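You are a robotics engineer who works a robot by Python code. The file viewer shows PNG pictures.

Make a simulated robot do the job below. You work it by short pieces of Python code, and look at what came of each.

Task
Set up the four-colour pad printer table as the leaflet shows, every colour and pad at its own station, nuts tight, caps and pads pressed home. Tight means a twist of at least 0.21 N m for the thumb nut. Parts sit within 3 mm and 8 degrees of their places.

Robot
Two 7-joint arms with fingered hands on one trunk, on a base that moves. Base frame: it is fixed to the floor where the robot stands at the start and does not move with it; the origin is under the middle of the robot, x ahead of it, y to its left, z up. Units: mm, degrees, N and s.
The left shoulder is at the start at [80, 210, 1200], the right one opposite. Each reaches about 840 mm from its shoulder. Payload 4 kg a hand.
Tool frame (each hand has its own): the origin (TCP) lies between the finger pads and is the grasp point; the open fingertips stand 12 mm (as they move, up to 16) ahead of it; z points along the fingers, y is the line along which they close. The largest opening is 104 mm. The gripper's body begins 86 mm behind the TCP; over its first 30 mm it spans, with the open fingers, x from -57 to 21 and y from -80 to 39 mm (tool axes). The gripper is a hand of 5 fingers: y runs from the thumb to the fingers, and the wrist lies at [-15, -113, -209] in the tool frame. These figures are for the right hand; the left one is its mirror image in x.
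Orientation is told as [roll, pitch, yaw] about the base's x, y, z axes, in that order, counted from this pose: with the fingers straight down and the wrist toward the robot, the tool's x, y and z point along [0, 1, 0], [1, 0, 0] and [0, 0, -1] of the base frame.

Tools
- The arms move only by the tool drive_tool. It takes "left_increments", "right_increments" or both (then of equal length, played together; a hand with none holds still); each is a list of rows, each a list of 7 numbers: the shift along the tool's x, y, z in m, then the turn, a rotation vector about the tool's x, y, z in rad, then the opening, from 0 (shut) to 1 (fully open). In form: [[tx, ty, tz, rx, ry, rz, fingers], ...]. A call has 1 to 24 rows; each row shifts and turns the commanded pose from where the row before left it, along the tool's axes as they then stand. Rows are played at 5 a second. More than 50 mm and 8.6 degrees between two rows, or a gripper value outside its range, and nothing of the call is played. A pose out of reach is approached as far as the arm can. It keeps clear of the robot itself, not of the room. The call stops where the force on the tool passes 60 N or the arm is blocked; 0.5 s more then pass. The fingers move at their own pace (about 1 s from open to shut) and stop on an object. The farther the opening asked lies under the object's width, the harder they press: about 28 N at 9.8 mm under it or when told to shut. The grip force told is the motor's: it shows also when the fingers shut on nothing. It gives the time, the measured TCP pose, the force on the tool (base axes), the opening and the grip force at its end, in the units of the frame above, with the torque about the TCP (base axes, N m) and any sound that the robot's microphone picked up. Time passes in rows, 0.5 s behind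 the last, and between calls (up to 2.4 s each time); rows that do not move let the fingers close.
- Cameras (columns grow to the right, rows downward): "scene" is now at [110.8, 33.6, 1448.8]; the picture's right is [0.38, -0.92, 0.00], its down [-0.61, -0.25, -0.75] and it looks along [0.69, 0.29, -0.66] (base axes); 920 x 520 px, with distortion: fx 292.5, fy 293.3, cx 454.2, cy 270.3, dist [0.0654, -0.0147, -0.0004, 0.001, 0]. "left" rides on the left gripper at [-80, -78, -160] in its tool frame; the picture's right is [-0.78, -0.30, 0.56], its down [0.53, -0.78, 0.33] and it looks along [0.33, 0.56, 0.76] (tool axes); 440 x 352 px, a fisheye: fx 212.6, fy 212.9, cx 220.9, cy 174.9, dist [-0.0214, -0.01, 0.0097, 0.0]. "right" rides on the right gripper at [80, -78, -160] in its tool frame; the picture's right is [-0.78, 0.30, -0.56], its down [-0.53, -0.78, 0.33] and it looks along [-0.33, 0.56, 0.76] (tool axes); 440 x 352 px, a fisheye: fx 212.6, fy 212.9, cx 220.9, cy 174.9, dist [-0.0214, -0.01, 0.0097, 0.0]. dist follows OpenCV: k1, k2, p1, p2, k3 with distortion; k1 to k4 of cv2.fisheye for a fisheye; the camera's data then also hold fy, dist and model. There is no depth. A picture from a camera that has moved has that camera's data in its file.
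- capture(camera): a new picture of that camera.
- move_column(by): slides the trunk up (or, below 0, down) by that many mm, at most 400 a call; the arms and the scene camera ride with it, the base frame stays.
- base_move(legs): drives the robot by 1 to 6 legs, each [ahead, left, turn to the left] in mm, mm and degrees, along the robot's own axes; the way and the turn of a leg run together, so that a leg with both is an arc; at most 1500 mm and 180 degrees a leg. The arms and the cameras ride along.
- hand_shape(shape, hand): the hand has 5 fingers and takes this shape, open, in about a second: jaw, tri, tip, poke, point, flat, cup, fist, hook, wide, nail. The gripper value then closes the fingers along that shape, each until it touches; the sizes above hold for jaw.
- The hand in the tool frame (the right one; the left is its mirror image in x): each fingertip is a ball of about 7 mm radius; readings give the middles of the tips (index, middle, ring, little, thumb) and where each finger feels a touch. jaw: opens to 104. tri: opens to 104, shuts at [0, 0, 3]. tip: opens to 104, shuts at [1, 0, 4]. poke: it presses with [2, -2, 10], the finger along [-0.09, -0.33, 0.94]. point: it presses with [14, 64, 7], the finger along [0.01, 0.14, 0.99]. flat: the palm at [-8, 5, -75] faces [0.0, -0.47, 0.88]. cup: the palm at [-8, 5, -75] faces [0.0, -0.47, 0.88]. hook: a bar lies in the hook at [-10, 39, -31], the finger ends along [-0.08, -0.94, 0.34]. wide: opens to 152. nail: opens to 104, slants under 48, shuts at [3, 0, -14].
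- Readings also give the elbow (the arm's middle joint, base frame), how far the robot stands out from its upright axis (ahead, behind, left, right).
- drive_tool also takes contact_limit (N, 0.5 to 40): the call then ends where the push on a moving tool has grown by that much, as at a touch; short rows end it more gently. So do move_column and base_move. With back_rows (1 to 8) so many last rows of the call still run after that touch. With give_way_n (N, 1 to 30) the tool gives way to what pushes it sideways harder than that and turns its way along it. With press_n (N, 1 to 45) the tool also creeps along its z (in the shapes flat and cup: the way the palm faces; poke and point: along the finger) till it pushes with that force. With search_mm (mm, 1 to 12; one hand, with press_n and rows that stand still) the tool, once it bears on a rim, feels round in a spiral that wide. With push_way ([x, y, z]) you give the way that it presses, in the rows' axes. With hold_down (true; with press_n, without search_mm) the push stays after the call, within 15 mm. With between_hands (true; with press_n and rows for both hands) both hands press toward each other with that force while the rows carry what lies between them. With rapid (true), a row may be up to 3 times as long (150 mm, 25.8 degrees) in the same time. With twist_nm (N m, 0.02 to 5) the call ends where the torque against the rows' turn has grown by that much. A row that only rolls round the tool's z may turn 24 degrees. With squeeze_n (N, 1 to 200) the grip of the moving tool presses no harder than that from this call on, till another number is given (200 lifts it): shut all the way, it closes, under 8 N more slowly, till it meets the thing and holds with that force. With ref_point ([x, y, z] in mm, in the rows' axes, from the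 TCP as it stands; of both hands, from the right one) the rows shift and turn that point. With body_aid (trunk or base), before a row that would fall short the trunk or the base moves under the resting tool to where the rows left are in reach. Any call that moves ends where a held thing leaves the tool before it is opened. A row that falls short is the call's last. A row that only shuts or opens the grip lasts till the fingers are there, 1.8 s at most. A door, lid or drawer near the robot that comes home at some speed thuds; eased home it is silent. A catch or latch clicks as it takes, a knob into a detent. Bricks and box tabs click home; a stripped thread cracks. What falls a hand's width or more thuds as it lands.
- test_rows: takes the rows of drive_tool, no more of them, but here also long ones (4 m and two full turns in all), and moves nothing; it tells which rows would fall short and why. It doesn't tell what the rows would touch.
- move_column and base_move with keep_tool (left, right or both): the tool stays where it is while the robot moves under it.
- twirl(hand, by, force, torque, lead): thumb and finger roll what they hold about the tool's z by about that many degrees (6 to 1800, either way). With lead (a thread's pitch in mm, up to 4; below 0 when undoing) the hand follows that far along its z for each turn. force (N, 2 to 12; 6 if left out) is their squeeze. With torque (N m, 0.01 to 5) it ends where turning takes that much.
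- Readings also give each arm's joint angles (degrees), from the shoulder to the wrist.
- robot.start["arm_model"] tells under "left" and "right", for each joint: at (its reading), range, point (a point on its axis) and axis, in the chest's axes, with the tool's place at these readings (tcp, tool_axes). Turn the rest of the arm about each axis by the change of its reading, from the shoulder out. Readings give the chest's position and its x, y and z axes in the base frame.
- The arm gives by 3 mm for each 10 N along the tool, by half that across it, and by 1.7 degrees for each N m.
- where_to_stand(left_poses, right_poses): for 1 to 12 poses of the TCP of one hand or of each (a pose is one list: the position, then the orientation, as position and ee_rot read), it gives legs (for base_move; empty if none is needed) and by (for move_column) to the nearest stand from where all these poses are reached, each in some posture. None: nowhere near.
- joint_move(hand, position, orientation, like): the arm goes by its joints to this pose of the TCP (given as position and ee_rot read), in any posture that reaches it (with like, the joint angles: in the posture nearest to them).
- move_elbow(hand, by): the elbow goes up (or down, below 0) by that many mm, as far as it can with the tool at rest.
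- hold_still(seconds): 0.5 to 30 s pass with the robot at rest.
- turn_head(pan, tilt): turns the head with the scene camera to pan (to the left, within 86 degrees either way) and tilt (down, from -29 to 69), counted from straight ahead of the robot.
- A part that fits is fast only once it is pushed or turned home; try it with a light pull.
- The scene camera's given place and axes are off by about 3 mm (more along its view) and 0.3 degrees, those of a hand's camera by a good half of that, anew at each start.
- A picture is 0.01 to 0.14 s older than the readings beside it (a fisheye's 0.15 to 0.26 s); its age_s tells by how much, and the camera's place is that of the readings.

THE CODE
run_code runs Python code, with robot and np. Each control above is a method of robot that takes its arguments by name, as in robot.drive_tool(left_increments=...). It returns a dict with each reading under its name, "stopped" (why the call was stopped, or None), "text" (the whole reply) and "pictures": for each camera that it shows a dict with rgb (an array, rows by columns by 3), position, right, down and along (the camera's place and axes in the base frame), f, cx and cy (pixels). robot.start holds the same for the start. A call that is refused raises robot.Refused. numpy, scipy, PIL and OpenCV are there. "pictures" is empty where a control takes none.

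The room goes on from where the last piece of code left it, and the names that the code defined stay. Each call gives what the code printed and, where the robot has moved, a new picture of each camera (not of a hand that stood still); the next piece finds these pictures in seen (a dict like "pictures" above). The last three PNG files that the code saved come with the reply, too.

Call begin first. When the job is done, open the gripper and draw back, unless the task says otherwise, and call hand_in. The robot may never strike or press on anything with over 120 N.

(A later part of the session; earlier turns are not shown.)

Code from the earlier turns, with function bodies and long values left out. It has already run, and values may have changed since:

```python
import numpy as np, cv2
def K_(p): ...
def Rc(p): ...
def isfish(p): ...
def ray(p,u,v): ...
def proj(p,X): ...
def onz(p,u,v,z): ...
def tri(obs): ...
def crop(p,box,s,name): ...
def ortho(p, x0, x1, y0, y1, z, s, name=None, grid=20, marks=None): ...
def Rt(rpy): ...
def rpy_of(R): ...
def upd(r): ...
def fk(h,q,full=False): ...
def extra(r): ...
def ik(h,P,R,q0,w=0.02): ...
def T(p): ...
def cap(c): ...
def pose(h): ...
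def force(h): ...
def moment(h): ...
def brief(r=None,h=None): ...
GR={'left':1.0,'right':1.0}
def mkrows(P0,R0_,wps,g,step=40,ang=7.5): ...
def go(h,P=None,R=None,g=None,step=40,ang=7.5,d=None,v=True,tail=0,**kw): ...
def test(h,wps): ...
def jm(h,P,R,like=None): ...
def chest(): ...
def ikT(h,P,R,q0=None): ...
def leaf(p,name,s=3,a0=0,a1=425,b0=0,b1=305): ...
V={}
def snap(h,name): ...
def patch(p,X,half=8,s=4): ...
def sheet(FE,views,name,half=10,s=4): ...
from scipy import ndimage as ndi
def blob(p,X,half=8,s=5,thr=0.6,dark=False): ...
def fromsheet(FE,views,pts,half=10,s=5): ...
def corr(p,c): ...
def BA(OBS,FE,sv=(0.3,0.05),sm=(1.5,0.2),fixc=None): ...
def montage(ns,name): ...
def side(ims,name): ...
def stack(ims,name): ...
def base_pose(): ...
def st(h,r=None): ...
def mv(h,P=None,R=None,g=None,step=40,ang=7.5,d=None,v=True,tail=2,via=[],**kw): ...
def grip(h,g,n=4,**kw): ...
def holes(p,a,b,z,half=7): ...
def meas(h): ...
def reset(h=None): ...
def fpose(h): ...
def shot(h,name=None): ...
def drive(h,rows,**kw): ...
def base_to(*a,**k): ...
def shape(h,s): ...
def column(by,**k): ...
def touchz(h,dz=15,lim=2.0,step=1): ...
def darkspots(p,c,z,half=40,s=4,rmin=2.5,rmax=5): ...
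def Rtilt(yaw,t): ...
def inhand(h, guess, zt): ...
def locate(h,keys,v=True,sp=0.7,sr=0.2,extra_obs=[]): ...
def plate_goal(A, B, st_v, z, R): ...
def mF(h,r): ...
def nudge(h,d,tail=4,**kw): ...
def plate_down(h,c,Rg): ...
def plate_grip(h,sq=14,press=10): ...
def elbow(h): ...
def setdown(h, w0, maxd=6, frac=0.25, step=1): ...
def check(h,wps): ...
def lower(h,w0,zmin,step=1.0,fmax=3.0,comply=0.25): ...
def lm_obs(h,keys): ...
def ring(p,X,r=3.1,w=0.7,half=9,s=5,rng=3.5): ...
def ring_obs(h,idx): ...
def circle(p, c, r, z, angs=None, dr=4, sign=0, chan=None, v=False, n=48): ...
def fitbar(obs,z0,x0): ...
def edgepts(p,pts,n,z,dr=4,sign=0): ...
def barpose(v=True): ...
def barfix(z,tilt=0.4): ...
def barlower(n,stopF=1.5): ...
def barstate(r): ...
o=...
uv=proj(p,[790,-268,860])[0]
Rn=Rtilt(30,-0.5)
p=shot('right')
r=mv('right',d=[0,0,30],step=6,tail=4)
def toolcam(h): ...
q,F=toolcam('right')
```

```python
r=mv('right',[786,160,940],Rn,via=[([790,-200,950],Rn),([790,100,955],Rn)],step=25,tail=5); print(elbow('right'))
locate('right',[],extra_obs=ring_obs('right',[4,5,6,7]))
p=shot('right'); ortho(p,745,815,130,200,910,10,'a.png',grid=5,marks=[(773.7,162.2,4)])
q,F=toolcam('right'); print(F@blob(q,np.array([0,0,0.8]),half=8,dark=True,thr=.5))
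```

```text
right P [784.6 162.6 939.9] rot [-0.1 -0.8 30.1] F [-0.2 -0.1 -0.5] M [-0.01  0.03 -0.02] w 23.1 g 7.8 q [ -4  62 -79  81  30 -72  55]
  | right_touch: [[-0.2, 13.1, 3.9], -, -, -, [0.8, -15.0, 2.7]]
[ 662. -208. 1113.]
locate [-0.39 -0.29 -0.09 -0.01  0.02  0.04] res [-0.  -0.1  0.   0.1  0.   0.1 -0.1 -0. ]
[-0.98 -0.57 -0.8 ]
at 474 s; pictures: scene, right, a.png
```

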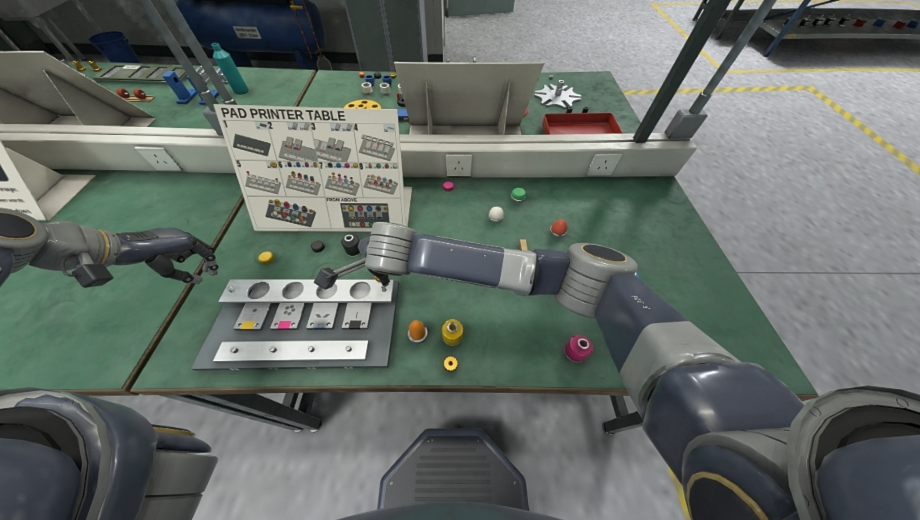

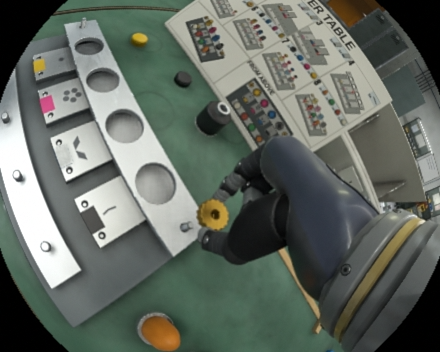

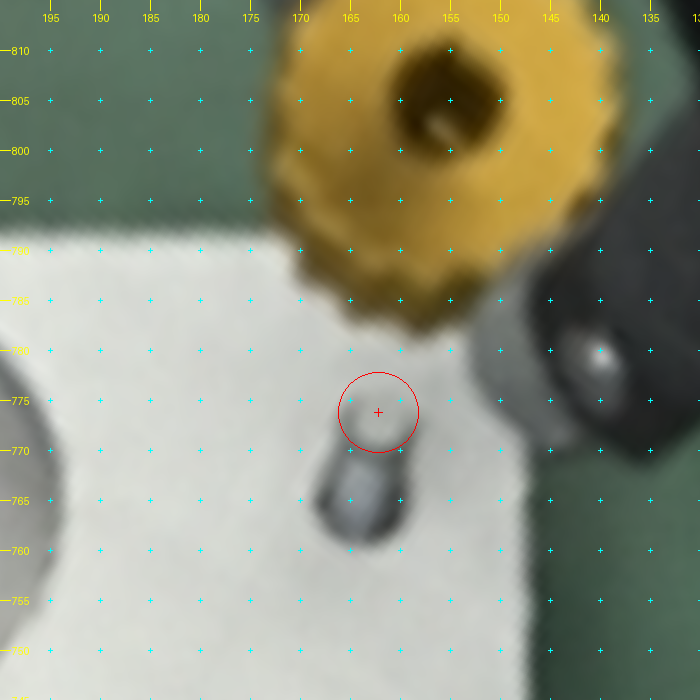

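```python
STUD={'R':np.array([773.5,162.1]),'L':np.array([773.2,502.6])}
off=np.array([-1.0,-0.6,7])
def over(h,xy,z,R,off):
    m=R@off; return np.array([xy[0]-m[0],xy[1]-m[1],z])
mv('right',over('right',STUD['R'],931,Rn,off),Rn,step=4,tail=4)
locate('right',[],extra_obs=ring_obs('right',[4,5,6,7]))
mv('right',over('right',STUD['R'],928,Rn,off),Rn,step=2,tail=3)
locate('right',[],extra_obs=ring_obs('right',[4,5,6,7])); P,R=fpose('right'); print(P+R@off)
for i in range(12):
    r=nudge('right',[0,0,-1],tail=2); F=mF('right',r); print(fpose('right')[0].round(1),F.round(1),moment('right').round(2))
    if F[2]>1.5 or r['stopped']: break
q,F=toolcam('right'); ortho(q,-30,30,-30,30,0.8,12,'a.png',grid=5)
```

```text
right P [773.5 163.2 931.1] rot [ 0.1 -0.4 30. ] F [-0.1  0.1 -0.3] M [-0.01 -0.03 -0.01] w 23.1 g 8.2 q [ -4  61 -80  82  29 -72  57]
  | right_touch: [[0.1, 14.5, 4.4], -, -, -, [-0.4, -15.2, 2.4]]
locate [-0.24 -0.78 -0.04 -0.04  0.01  0.17] res [ 0.  -0.  -0.1  0.  -0.   0.   0.1  0. ]
right P [773.5 163.1 928.1] rot [ 0.  -0.4 29.8] F [-0.3  0.1 -0.4] M [ 0.    0.   -0.01] w 23.1 g 8.6 q [ -4  60 -81  82  28 -72  57]
  | right_touch: [[0.5, 14.0, 4.0], -, -, -, [0.1, -15.3, 2.8]]
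locate [-0.02 -0.62 -0.01 -0.   -0.   -0.07] res [ 0.1 -0.1 -0.  -0.   0.1  0.1 -0.1  0. ]
[773.51 161.38 921.06]
[773.5 162.7 927.2] [-0.  -0.3 -0.6] [-0.01  0.    0.02]
[773.5 162.6 926.2] [-0.1 -0.  -0.6] [ 0.02 -0.02 -0.02]
[773.6 162.8 925.2] [-0.  -0.1 -0.4] [-0.01 -0.02  0.  ]
[773.7 162.7 924.3] [-0.2  0.1  0. ] [0.03 0.01 0.01]
[773.9 162.6 923.3] [-0.2 -0.1 -0.6] [ 0.03  0.03 -0.04]
[774.  162.7 922.3] [-0.2  0.7 -0.7] [-0.01  0.01 -0.02]
[774.  162.6 921.3] [-0.2 -0.4 -0.7] [-0.04  0.01  0.  ]
[774.  162.8 920.3] [ 0.7 -0.2 -0.4] [ 0.03 -0.05 -0.04]
[773.9 162.8 919.3] [ 0.3  0.5 -0.2] [ 0.01 -0.05 -0.01]
[773.9 163.1 918.3] [ 0.7  0.3 -0.2] [-0.01 -0.01  0.01]
[774.  163.1 917.2] [ 0.1 -0.1 -0.5] [-0.01 -0.03  0.04]
[774.  163.  916.3] [1.6 1.4 0. ] [-0.02 -0.02 -0.01]
at 485 s; pictures: scene, right, a.png
```

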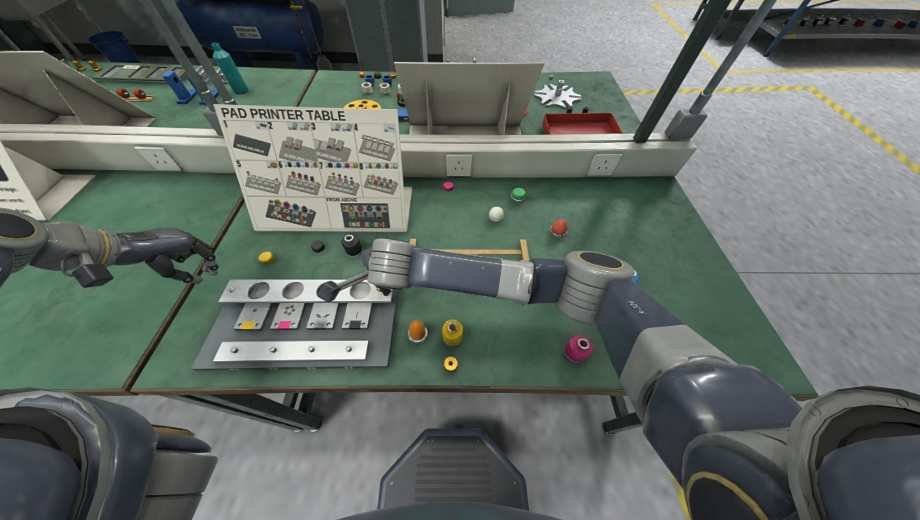

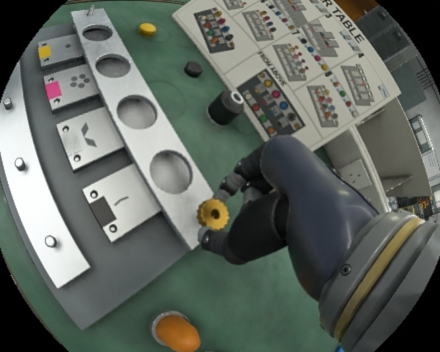

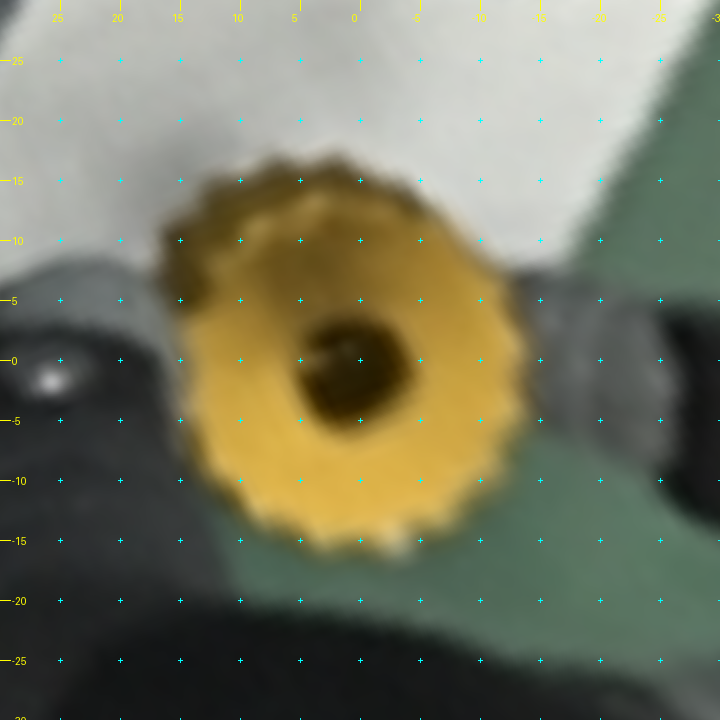

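```python
nudge('right',[0.3,0.3,0],tail=1)
for i in range(9):
    r=nudge('right',[0,0,-1],tail=2); F=mF('right',r); print(fpose('right')[0].round(1),F.round(1),moment('right').round(2))
    if F[2]>1.5 or r['stopped']: break
    if np.hypot(F[0],F[1])>1: nudge('right',[.15*F[0],.15*F[1],0],tail=0)
```

```text
[773.9 163.3 915.4] [ 0.7 -0.4 -0.6] [ 0.02 -0.02 -0.01]
[773.6 163.  914.6] [ 0.8  0.4 -0.3] [ 0.02 -0.02 -0.01]
[773.5 162.9 913.6] [ 0.9  0.2 -0.8] [-0.01  0.01  0.  ]
[773.6 163.  912.9] [ 0.5  0.5 -0.3] [ 0.   -0.02  0.02]
[773.7 162.9 911.8] [1.8 0.2 0.4] [ 0.02 -0.04 -0.02]
[774.  162.7 911. ] [ 0.7 -0.   1.4] [-0.03 -0.02 -0.02]
[773.9 162.6 910.3] [1.2 0.2 3.5] [-0.   -0.04  0.03]
at 491 s; pictures: scene, right
```

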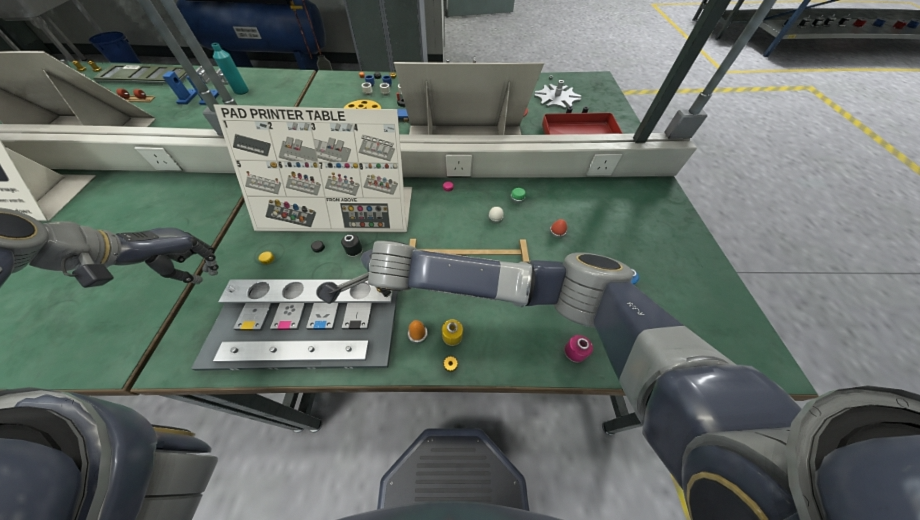

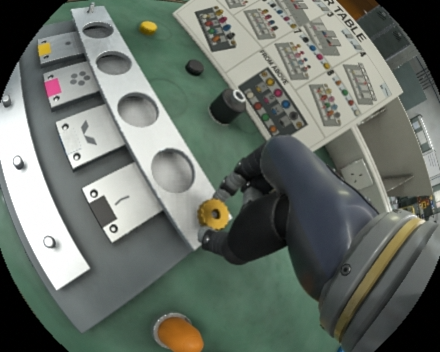

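```python
nudge('right',[0.3,0,0.4],tail=1)
def twirl(h,**k):
    r=upd(robot.twirl(hand=h,**k)); reset(h); st(h,r); GR[h]=min(1,r[h+'_width']/104+0.0); return r
r=twirl('right',by=360,force=6,torque=0.25,lead=1.25)
print(r['right_fingertips'])
q,F=toolcam('right'); ortho(q,-30,30,-30,30,0.8,12,'a.png',grid=5)
```

```text
right P [774.4 163.8 908.3] rot [ 0.1 -0.2 29.6] F [ 0.5  0.4 -0.4] M [ 0.01  0.02 -0.03] w 27.6 g 0.0 q [ -5  58 -81  80  26 -70  58]
  | fingers rolled: 362.0
  | strokes: 10
[[8.7, 21.6, 5.2], [-8.3, -3.2, -50.9], [-24.8, -4.7, -58.8], [-36.2, -6.6, -64.9], [-8.4, -22.7, 3.3]]
at 512 s; pictures: scene, right, a.png
```

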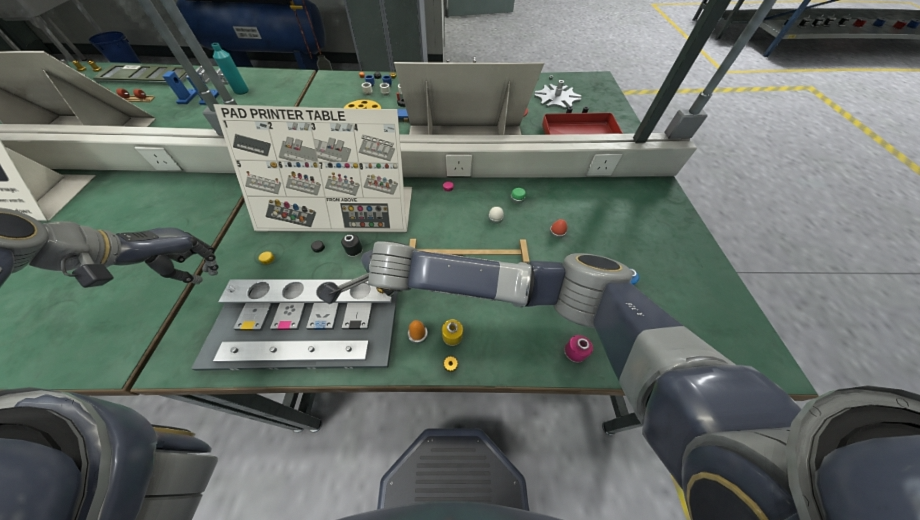

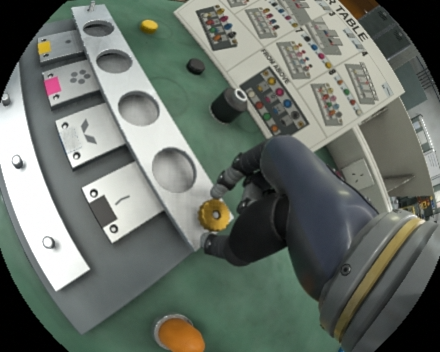

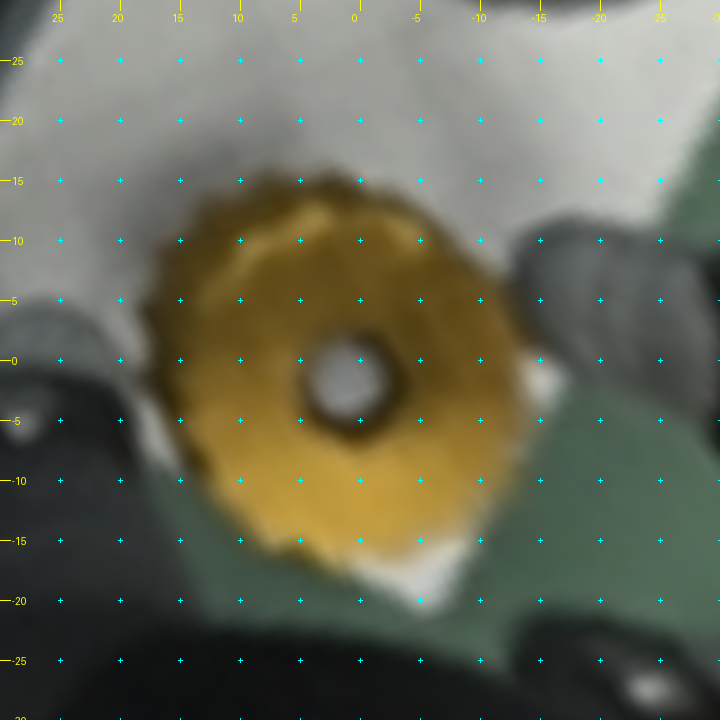

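```python
r=twirl('right',by=720,force=8,torque=0.25,lead=1.25)
print(r['right_fingertips'])
q,F=toolcam('right'); ortho(q,-30,30,-30,30,0.8,12,'a.png',grid=5)
```

```text
right P [773.7 162.8 905.9] rot [ 0.1 -0.3 29.7] F [-1.  -0.5  0. ] M [0.   0.01 0.  ] w 23.2 g 0.1 q [ -5  58 -82  80  26 -69  58]
  | fingers rolled: 721.0
  | strokes: 17
[[8.2, 21.1, 4.5], [-8.3, -3.2, -50.9], [-25.0, -5.3, -58.6], [-37.0, -6.9, -65.0], [-7.6, -22.5, 4.0]]
at 548 s; pictures: scene, a.png
```

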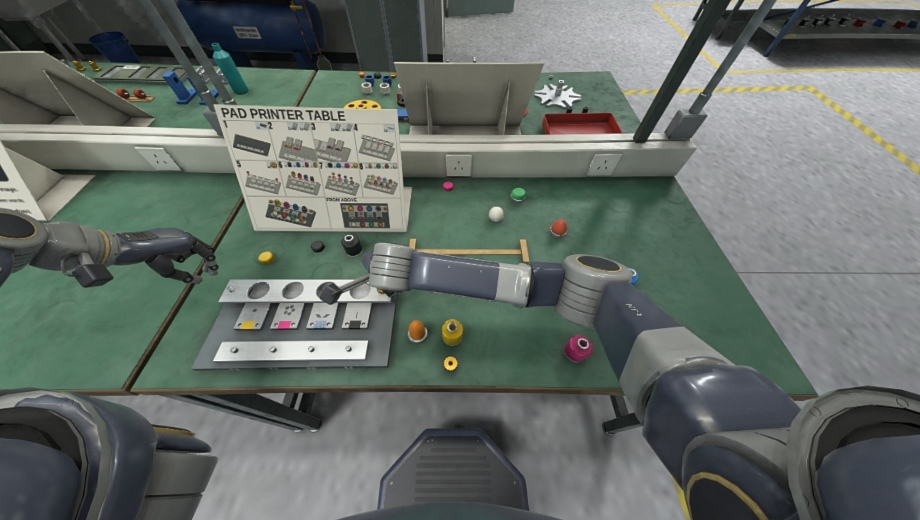

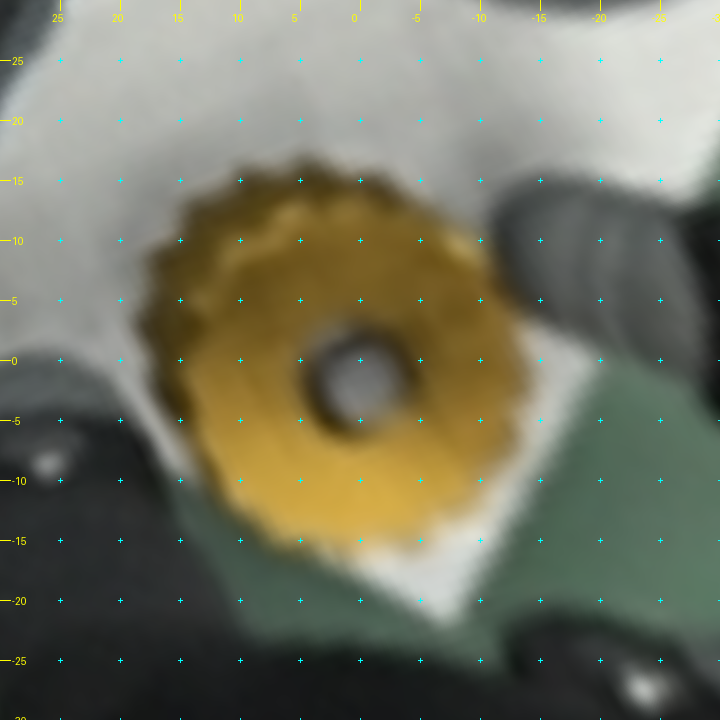

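```python
GR['right']=0.36
nudge('right',[-0.2,-0.1,1.5],tail=2)
r=twirl('right',by=360,force=8,torque=0.25,lead=0.6)
print(r['right_fingertips'])
q,F=toolcam('right'); ortho(q,-30,30,-30,30,0.8,12,'a.png',grid=5)
```

```text
right P [764.8 182.5 905.4] rot [ 0.1  0.3 52.3] F [-0.6 -0.1  0.2] M [-0.   -0.03  0.03] w 40.1 g 0.1 q [ -6  50 -68  77  33 -63  22]
  | fingers rolled: 259.0
  | strokes: 5
[[0.4, 26.2, 4.1], [-8.5, -4.2, -47.6], [-24.8, -6.9, -54.7], [-35.9, -8.1, -62.0], [0.1, -27.2, 3.3]]
at 589 s; pictures: scene, right, a.png
```

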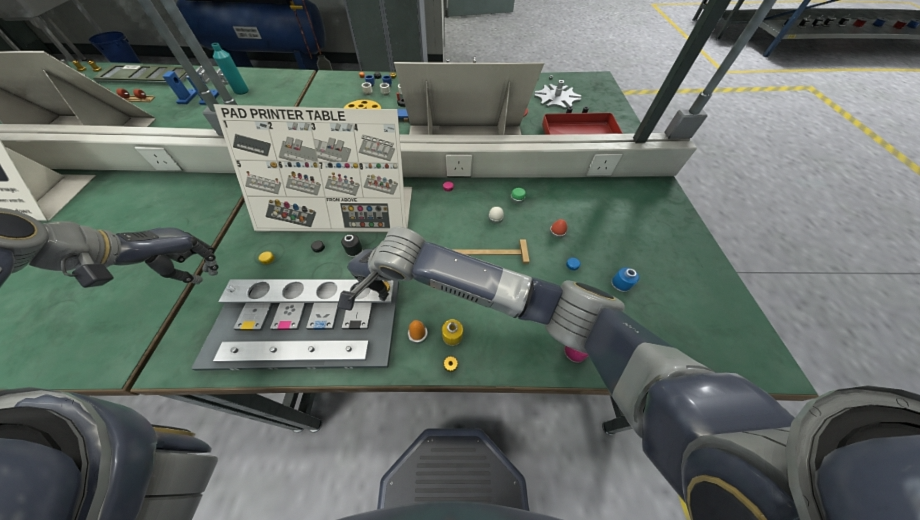

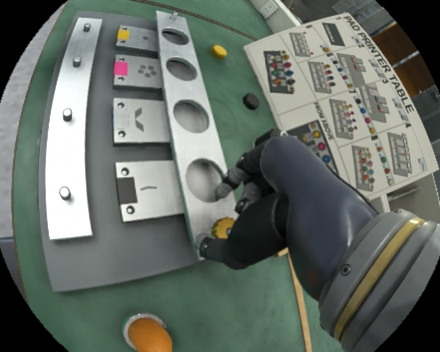

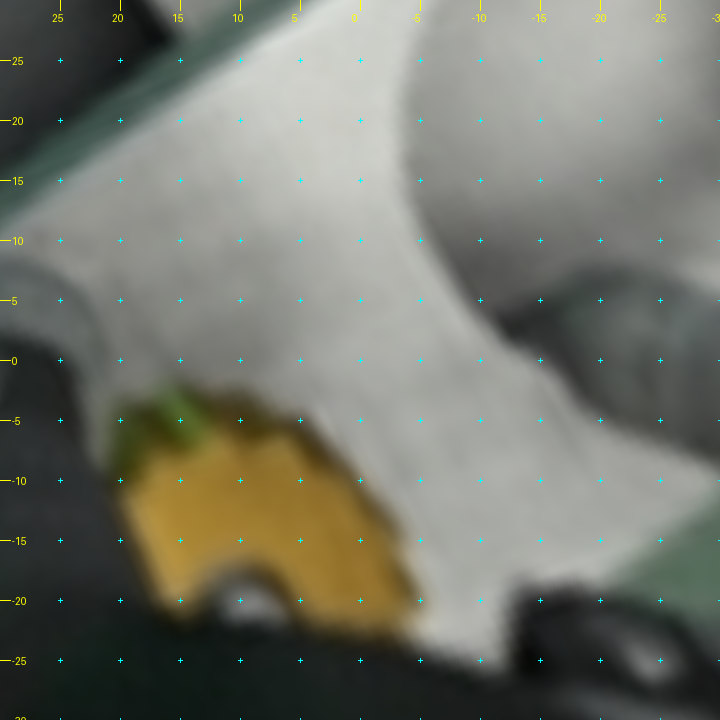

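```python
print(r['text']); print({k:v for k,v in r.items() if k not in robot.start})
GR['right']=0.4
mv('right',d=[0,0,35],step=8)
mv('right',[786,160,945],Rn,tail=5,g=0.45)
locate('right',[],extra_obs=ring_obs('right',[4,5,6,7]))
p=shot('right','t1'); crop(p,(100,130,280,310),5,'a.png'); ortho(p,740,815,130,200,909,10,'b.png',grid=5,marks=[(773.5,162.1,15)])
```

```text
time: 588.6
left_position: [545.1, 755.0, 959.9]
left_ee_rot: [-0.1, 0.0, -9.9]
left_force: [-0.7, -0.1, -0.4]
left_mean force: [0.11, 0.08, 0.06]
left_moment: [0.01, -0.02, -0.01]
left_width: 9.8
left_grip_force: 0.1
left_shape: tri
left_fingertips: [[-8.9, 11.3, 3.6], [8.4, 11.5, 4.6], [25.0, -7.0, -55.1], [36.3, -8.0, -61.4], [-0.6, -12.8, 2.7]]
left_joint angles: [86.9, 80.5, -94.4, 66.6, 114.9, -60.4, -60.6]
left_elbow: [193.5, 611.5, 1206.9]
right_position: [654.8, 435.0, 905.6]
right_ee_rot: [0.0, 0.3, 72.5]
right_force: [0.6, 0.6, 0.3]
right_mean force: [-0.51, -0.3, 0.16]
right_moment: [0.01, -0.03, 0.03]
right_width: 40.1
right_grip_force: 0.1
right_shape: tip
right_fingertips: [[0.4, 26.2, 4.1], [-8.5, -4.2, -47.6], [-24.8, -6.9, -54.7], [-35.9, -8.1, -62.0], [0.1, -27.2, 3.3]]
right_joint angles: [-6.2, 50.5, -67.8, 76.6, 33.1, -63.3, 21.9]
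right_elbow: [659.5, 25.2, 1060.6]
trunk travel left (down, up): [-633.0, 207.0]
robot x, y, heading: [298.0, 110.7, 20.5]
stands out: [511.0, 270.0, 647.0, 279.0]
chest position: [300.5, 113.1, 1257.2]
chest axes: [[0.9363, 0.3512, -0.0023], [-0.3512, 0.9363, -0.0019], [0.0015, 0.0026, 1.0]]
head pan, tilt: [-0.1, 55.1]
fingers rolled: 259.0
strokes: 5
stopped: the twist at the wrist rose to the torque asked for
{'left_mean force': [0.11, 0.08, 0.06], 'right_mean force': [-0.51, -0.3, 0.16], 'fingers rolled': 259.0, 'strokes': 5}
right P [765.3 182.3 940.7] rot [ 0.   0.3 52.2] F [-0.1 -0.3  0.3] M [-0.   -0.03 -0.02] w 43.4 g 0.0 q [ -7  54 -66  79  35 -68  22]
right P [786.1 160.2 944.6] rot [ 0.1 -0.4 30.1] F [ 0.  -0.2  0. ] M [-0.01  0.04  0.02] w 46.1 g 0.0 q [ -8  53 -65  81  22 -77  45]
locate [-0.59  0.03 -0.28 -0.05  0.01  0.09] res [ 0.   0.1 -0.1  0.   0.1  0.  -0.1 -0.1]
at 592 s; pictures: scene, right, a.png, b.png
```

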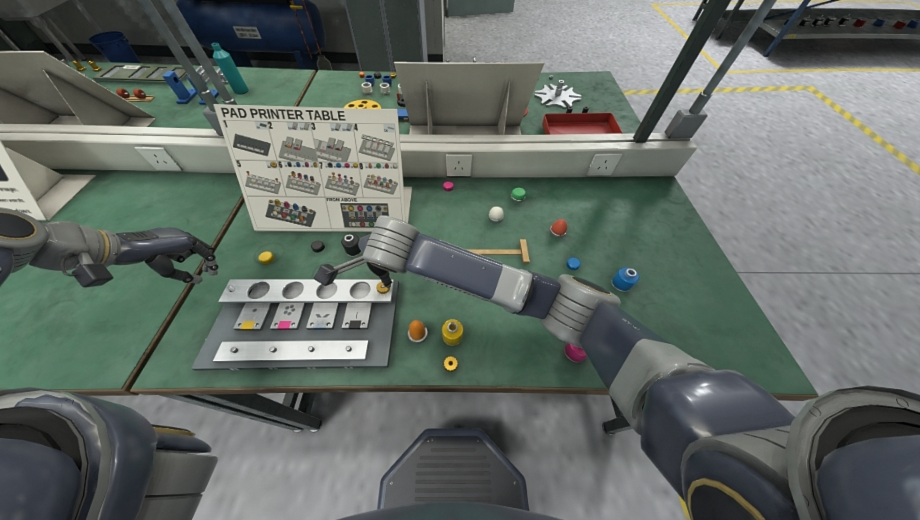

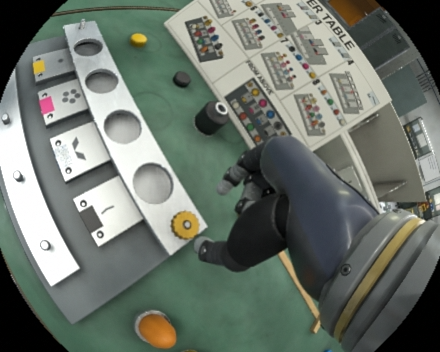

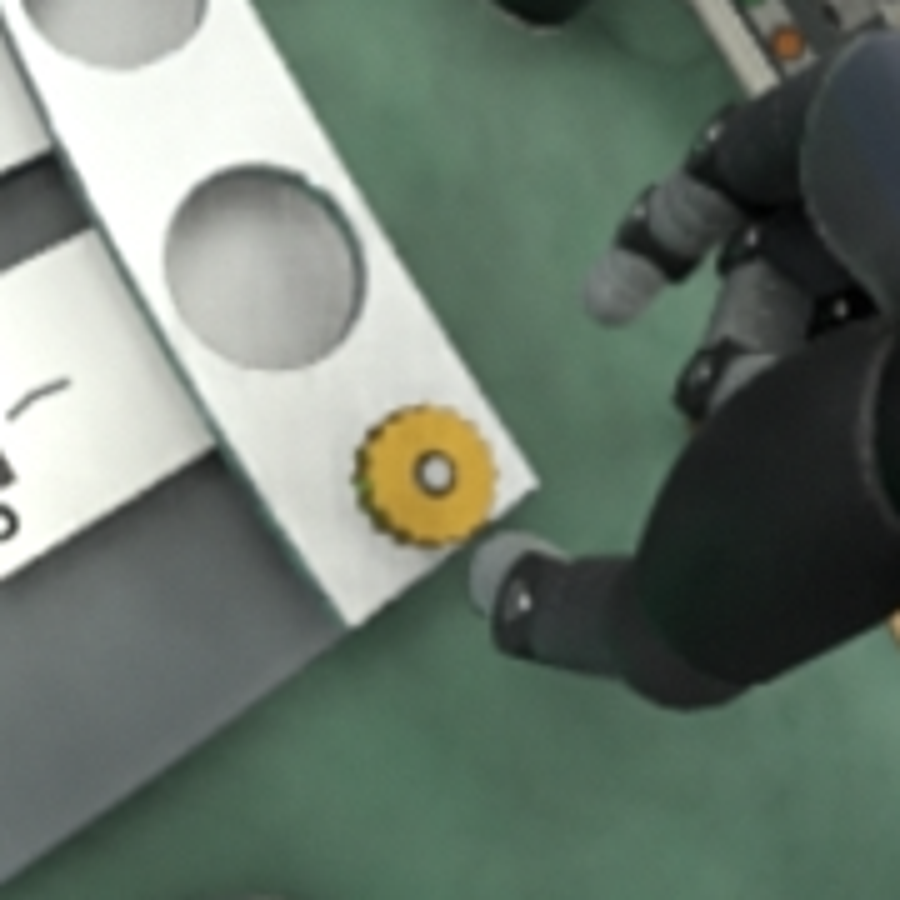

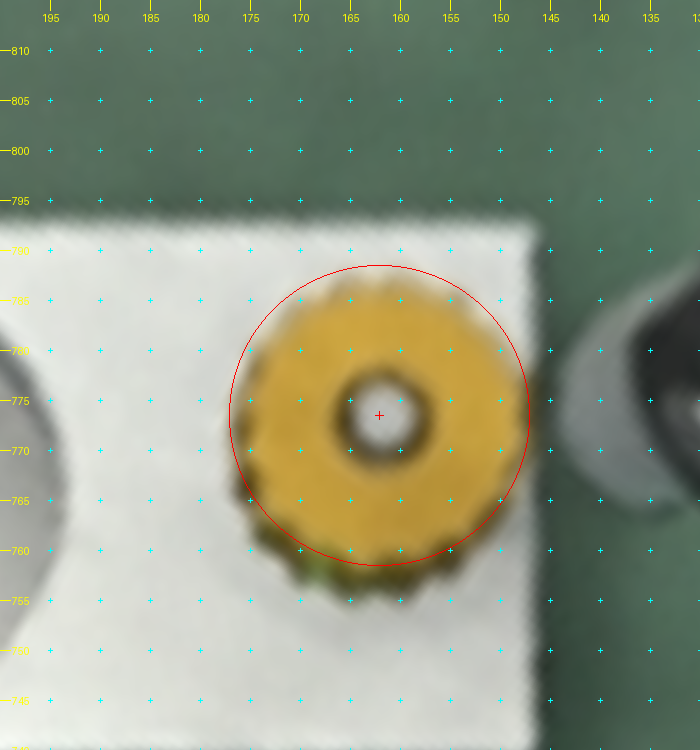

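```python
def knurl(p,c,z=909,r=14.3):
    a=np.radians(np.arange(0,360,1.)); uv=proj(p,np.c_[c[0]+r*np.cos(a),c[1]+r*np.sin(a),np.full(360,z)])
    img=p['rgb'].astype(float); ch=img[...,0]-img[...,2]
    v=ndi.map_coordinates(ch,[uv[:,1],uv[:,0]],order=1); f=np.fft.rfft(v-v.mean())
    k=np.argmax(abs(f[12:26]))+12; return k,round(float(abs(f[k])/180),1),round(float(-np.degrees(np.angle(f[k]))/k),1)
print(knurl(p,(773.3,161.8)))
def turn(h,deg,tail=2,**kw):
    g=GR[h]; n=int(np.ceil(abs(deg)/8))
    return drive(h,[[0,0,0,0,0,float(np.radians(deg/n)),g]]*n+[[0,0,0,0,0,0,g]]*tail,**kw)
R2=Rtilt(55,-0.3)
mv('right',[773.9,162.4,925],R2,g=0.42,tail=3,v=False)
locate('right',[],extra_obs=ring_obs('right',[4,5,6,7]))
mv('right',[773.9,162.4,908],R2,step=4,contact_limit=3,tail=2)
grip('right',0.05,n=4,squeeze_n=18)
M0=moment('right')[2]
for i in range(14):
    r=turn('right',2.0); F=mF('right',r); M=moment('right'); print(rpy_of(fpose('right')[1]).round(1),F.round(1),M.round(2),r['right_width'])
    if M[2]>0.27 or r['stopped']: break
```

```text
(np.int64(16), 2.8, -9.0)
locate [-0.01 -0.15 -0.76 -0.17 -0.06 -0.01] res [ 0.   0.1  0.   0.   0.   0.1 -0.  -0.2]
right P [773.8 162.4 908.2] rot [-0.  -0.3 55. ] F [ 0.3 -0.3  0.3] M [ 0.02  0.   -0.01] w 44.4 g 0.0 q [ -2  50 -68  79  36 -62  16]
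right P [773.7 162.4 908.4] rot [-0.1 -0.3 54.9] F [-0.1 -0.2  0.6] M [-0.02 -0.05 -0.04] w 23.4 g 15.1 q [ -2  50 -68  79  36 -62  16]
  | right_touch: [[-0.1, 14.8, 3.7], -, -, -, [-0.2, -15.4, 3.5]]
  tips [[1.4, 19.0, 4.1], [-9.4, -3.3, -58.0], [-25.1, -5.8, -65.2], [-36.3, -6.1, -69.5], [0.6, -20.3, 3.6]]
[ 0.  -0.4 52.9] [0.3 0.8 1.2] [-0.   -0.01 -0.03] 25.4
[ 0.1 -0.4 50.9] [-0.1  0.5  1.7] [0.05 0.02 0.  ] 24.2
[ 0.1 -0.4 49. ] [-0.4  1.   1.3] [ 0.02 -0.01  0.09] 23.2
[ 0.2 -0.3 47.1] [-0.6  3.3  0.7] [0.05 0.03 0.11] 23.1
[ 0.2 -0.3 45.1] [-1.5  2.9  0. ] [-0.01  0.01  0.11] 22.6
[ 0.3 -0.3 43.1] [-1.5  2.9  0.1] [-0.02  0.02  0.21] 22.5
[ 0.3 -0.3 41.2] [-1.6  2.2 -0.2] [ 0.04 -0.    0.16] 22.3
[ 0.3 -0.3 39.3] [-1.5  2.7  0.5] [0.02 0.   0.21] 22.3
[ 0.3 -0.3 37.3] [0.1 2.9 1.3] [0.04 0.   0.24] 22.3
[ 0.4 -0.3 35.3] [0.4 2.8 1.4] [ 0.   -0.04  0.25] 22.3
[ 0.4 -0.2 33.3] [0.2 0.8 0.9] [ 0.01 -0.04  0.26] 23.0
[ 0.3 -0.2 31.3] [ 0.2 -0.4  1.7] [0.   0.01 0.3 ] 23.0
at 606 s; pictures: scene, right
```

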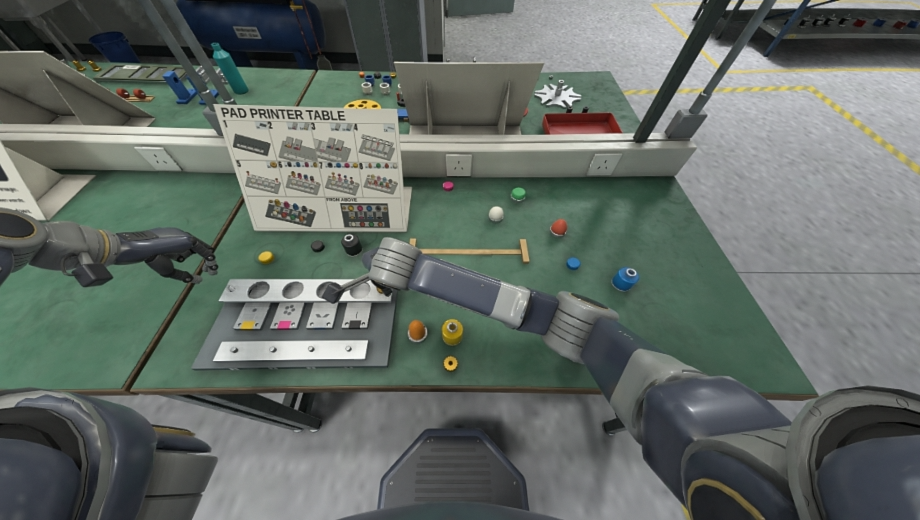

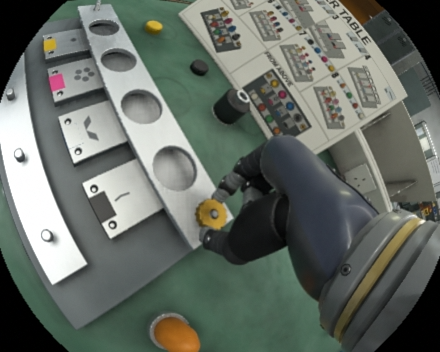

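```python
def meanM(h,n=5):
    Ms=[]
    for i in range(n):
        r=upd(robot.hold_still(seconds=0.5)); Ms.append(moment(h))
    print('M',np.mean(Ms,0).round(3),np.array(Ms)[:,2].round(2),'F',mF(h,r).round(1),r.get(h+'_touch'),r[h+'_fingertips'][::4]); return np.mean(Ms,0)
M=meanM('right',6)
```

```text
M [ 0.04 -0.02  0.28] [0.26 0.32 0.25 0.28 0.28 0.28] F [ 1.  -1.4  1.7] [[1.1, 14.4, 3.9], None, None, None, [2.2, -14.7, 2.9]] [[0.9, 18.0, 3.6], [0.5, -19.7, 3.2]]
at 609 s; pictures: scene
```

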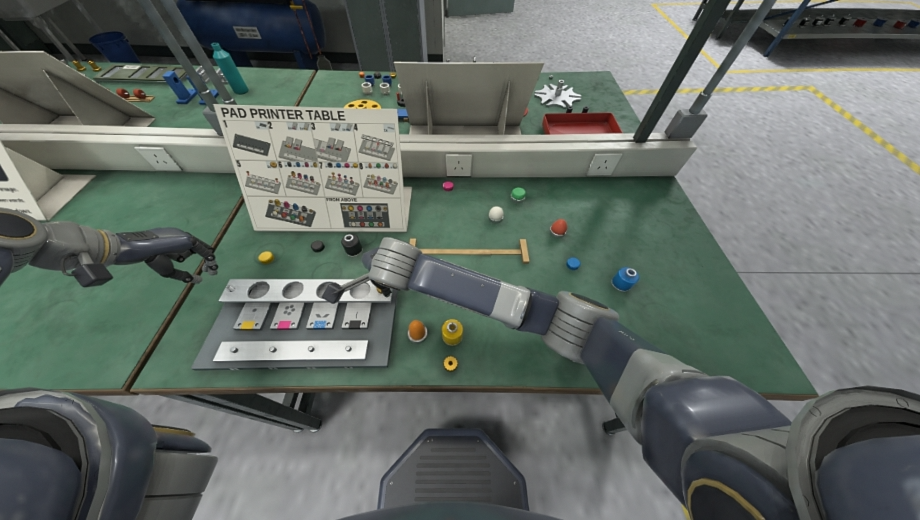

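```python
grip('right',0.42,n=5)
mv('right',d=[0,0,45],step=10,v=False)
mv('right',[786,160,945],Rn,tail=4,v=False); locate('right',[],v=False,extra_obs=ring_obs('right',[4,5,6,7])); p=shot('right','t2'); print(knurl(p,(773.3,161.8)))
mv('right',[740,-330,1060],[0,0,20],via=[([780,60,1010],[0,0,25])],v=False); print(elbow('right'))
r=shape('left','tip')
mv('left',[616,10,950],Rtilt(-55,-0.5),g=0.42,via=[([720,400,1010],[0,0,-40]),([640,60,1000],[0,0,-55])],tail=5); print(elbow('left'))
p=shot('left','m1'); crop(p,(0,0,440,352),3,'a.png'); ortho(p,580,730,-50,120,866,6,'b.png',grid=10)
print(blob(p,np.array([616,9,866.]),half=9,dark=True,thr=.5))
```

```text
right P [773.6 162.8 908.1] rot [ 0.3 -0.2 31.1] F [ 0.1 -0.1  0.3] M [ 0.01 -0.01  0.  ] w 43.2 g 0.0 q [ -8  47 -65  80  17 -73  45]
  tips [[-0.4, 27.3, 3.8], [-8.5, -4.3, -46.6], [-24.4, -7.1, -54.5], [-37.0, -8.5, -61.9], [0.0, -29.1, 2.8]]
(np.int64(16), 2.8, 6.7)
[ 446. -405. 1031.]
left P [616.8  11.9 954.2] rot [ -0.   -0.5 -54.9] F [ 0.1 -0.  -0.1] M [ 0.01 -0.03  0.  ] w 42.8 g 0.1 q [  41   72 -112  131   35  -59   48]
[ 601.  412. 1172.]
[613.91   8.32 866.  ]
at 624 s; pictures: scene, right, left, a.png, b.png
```

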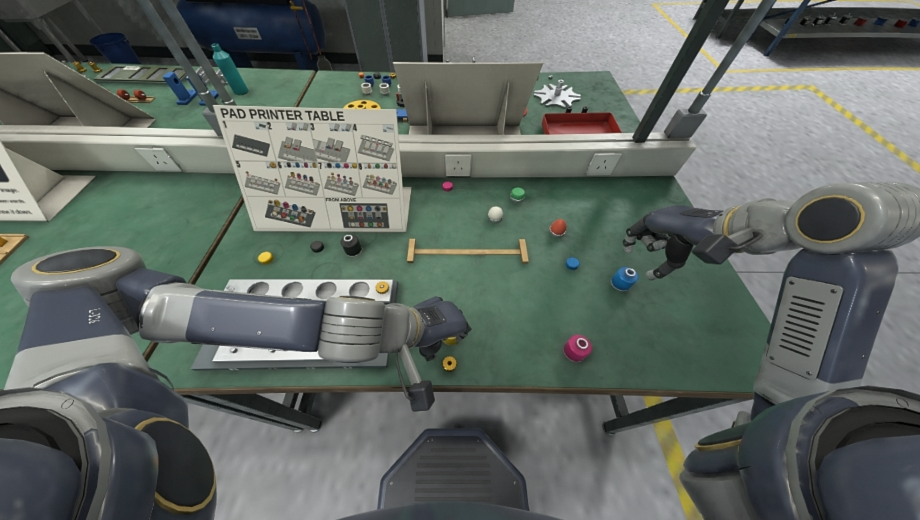

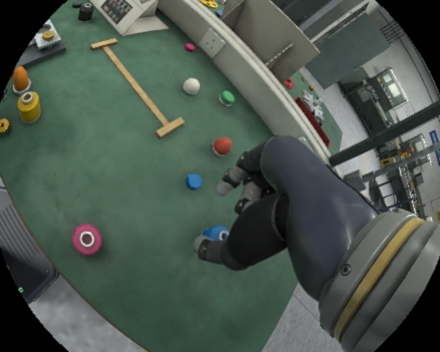

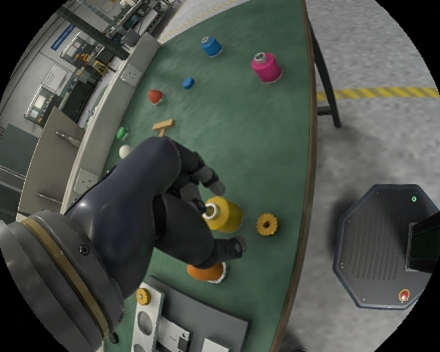

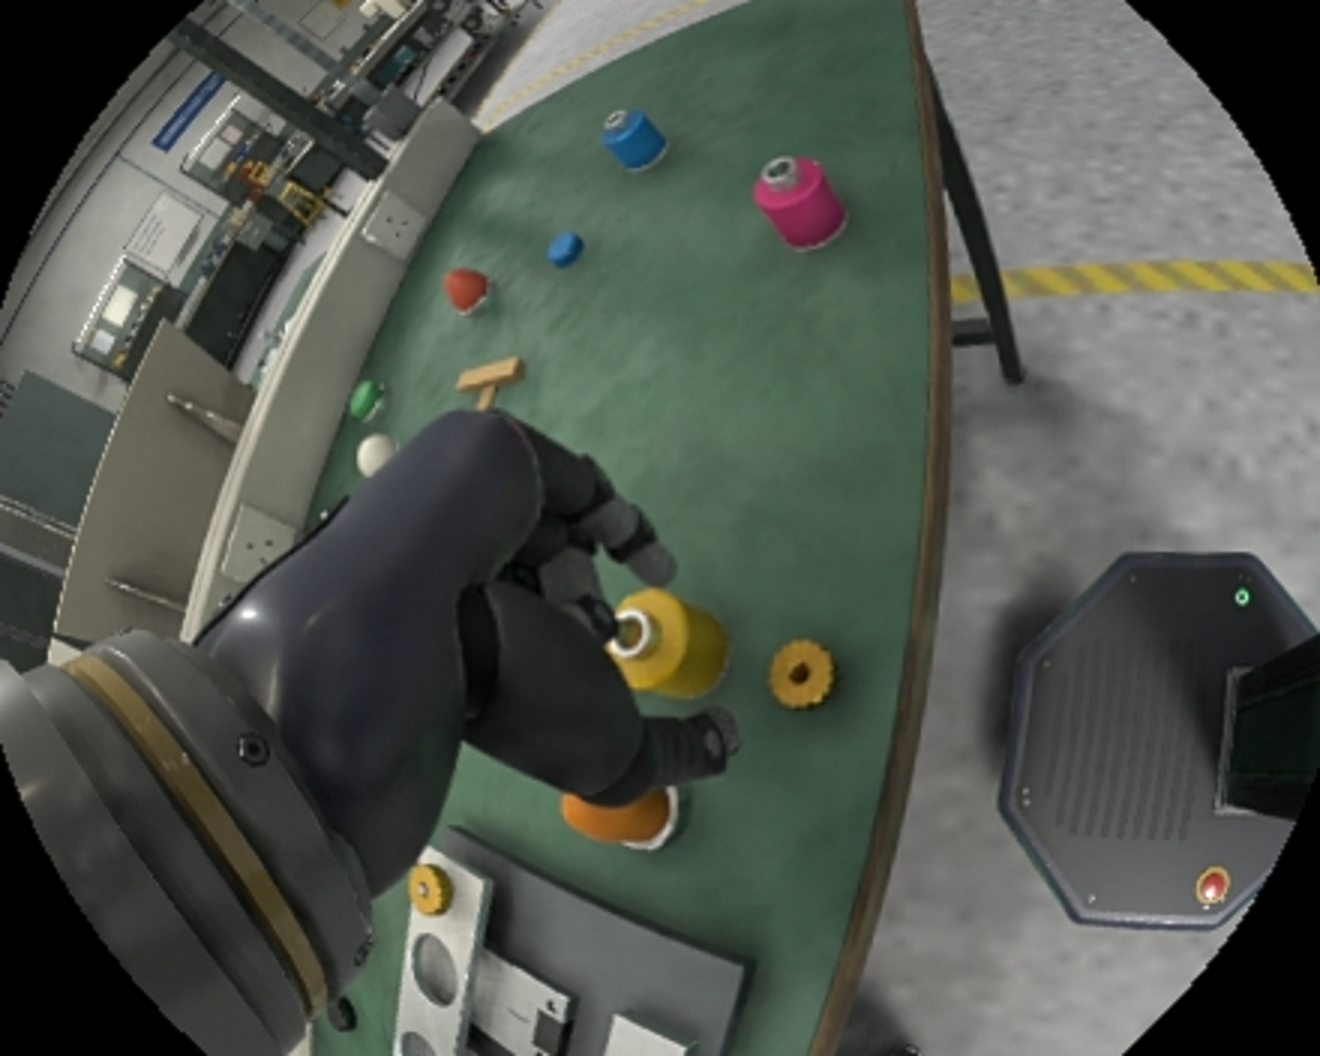

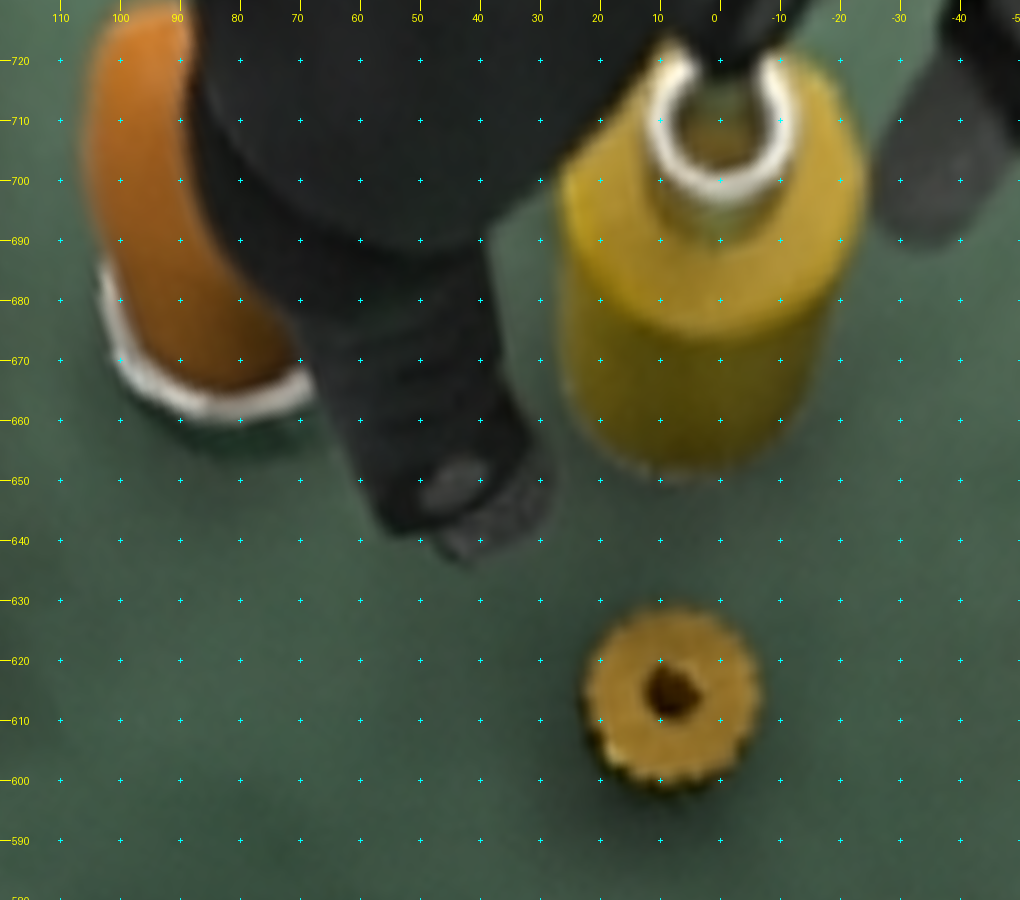

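```python
Rn=Rtilt(-55,-0.5)
mv('left',[614,8.3,895],Rn,step=12,tail=4,contact_limit=3)
p=shot('left'); c=blob(p,np.array([614,8.3,866.]),half=8,dark=True,thr=.5); print(c)
r=mv('left',[c[0],c[1],865.2],Rn,step=5,contact_limit=3,tail=3)
p=shot('left'); c=blob(p,c,half=8,dark=True,thr=.5); print(c)
P,R=fpose('left')
if not r['stopped']:
    if np.hypot(*(c-P)[:2])>0.7: nudge('left',[c[0]-P[0],c[1]-P[1],0],tail=2)
    grip('left',0.1,n=4,squeeze_n=8)
    r=mv('left',d=[-5,0,70],step=8,tail=4); print(r['left_fingertips'])
    q,F=toolcam('left'); ortho(q,-30,30,-30,30,0.8,12,'a.png',grid=5)
    print(F@blob(q,np.array([0,0,0.8]),half=8,dark=True,thr=.5))
```

```text
left P [613.7   7.7 893.5] rot [ -0.   -0.5 -54.9] F [ 0.3 -0.1 -0.3] M [ 0.03 -0.04  0.03] w 42.8 g 0.1 q [  43   63 -123  124   22  -54   48]
[614.34   6.45 866.  ]
left P [614.3   5.6 865. ] rot [ -0.   -0.5 -55. ] F [-0.   0.1  0.5] M [-0.01 -0.02  0.  ] w 42.8 g 0.0 q [  43   60 -127  120   17  -50   49]
[614.15   6.79 866.  ]
left P [614.2   6.1 864.8] rot [ -0.   -0.5 -55. ] F [-0.2 -0.   0.2] M [-0.02  0.04 -0.04] w 27.4 g 7.8 q [  44   60 -127  120   17  -50   49]
  | left_touch: [[-0.6, 15.1, 4.0], -, -, -, [-0.9, -13.7, 2.7]]
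  tips [[0.5, 19.3, 4.0], [9.3, -3.7, -55.1], [25.2, -7.5, -63.5], [35.7, -6.7, -68.2], [-0.3, -20.3, 2.6]]
left P [608.9   5.9 934.4] rot [ -0.   -0.5 -54.9] F [-0.2  0.2 -0.6] M [-0.01 -0.02  0.  ] w 26.9 g 8.6 q [  41   67 -116  130   29  -60   48]
  | left_touch: [[0.1, 15.8, 3.8], -, -, -, [-0.1, -14.3, 3.2]]
[[0.5, 19.3, 4.0], [9.4, -2.4, -58.7], [25.4, -4.8, -65.3], [36.9, -5.7, -70.9], [-0.3, -20.3, 2.6]]
[ 1.26  2.11 -0.8 ]
at 634 s; pictures: scene, left, a.png
```

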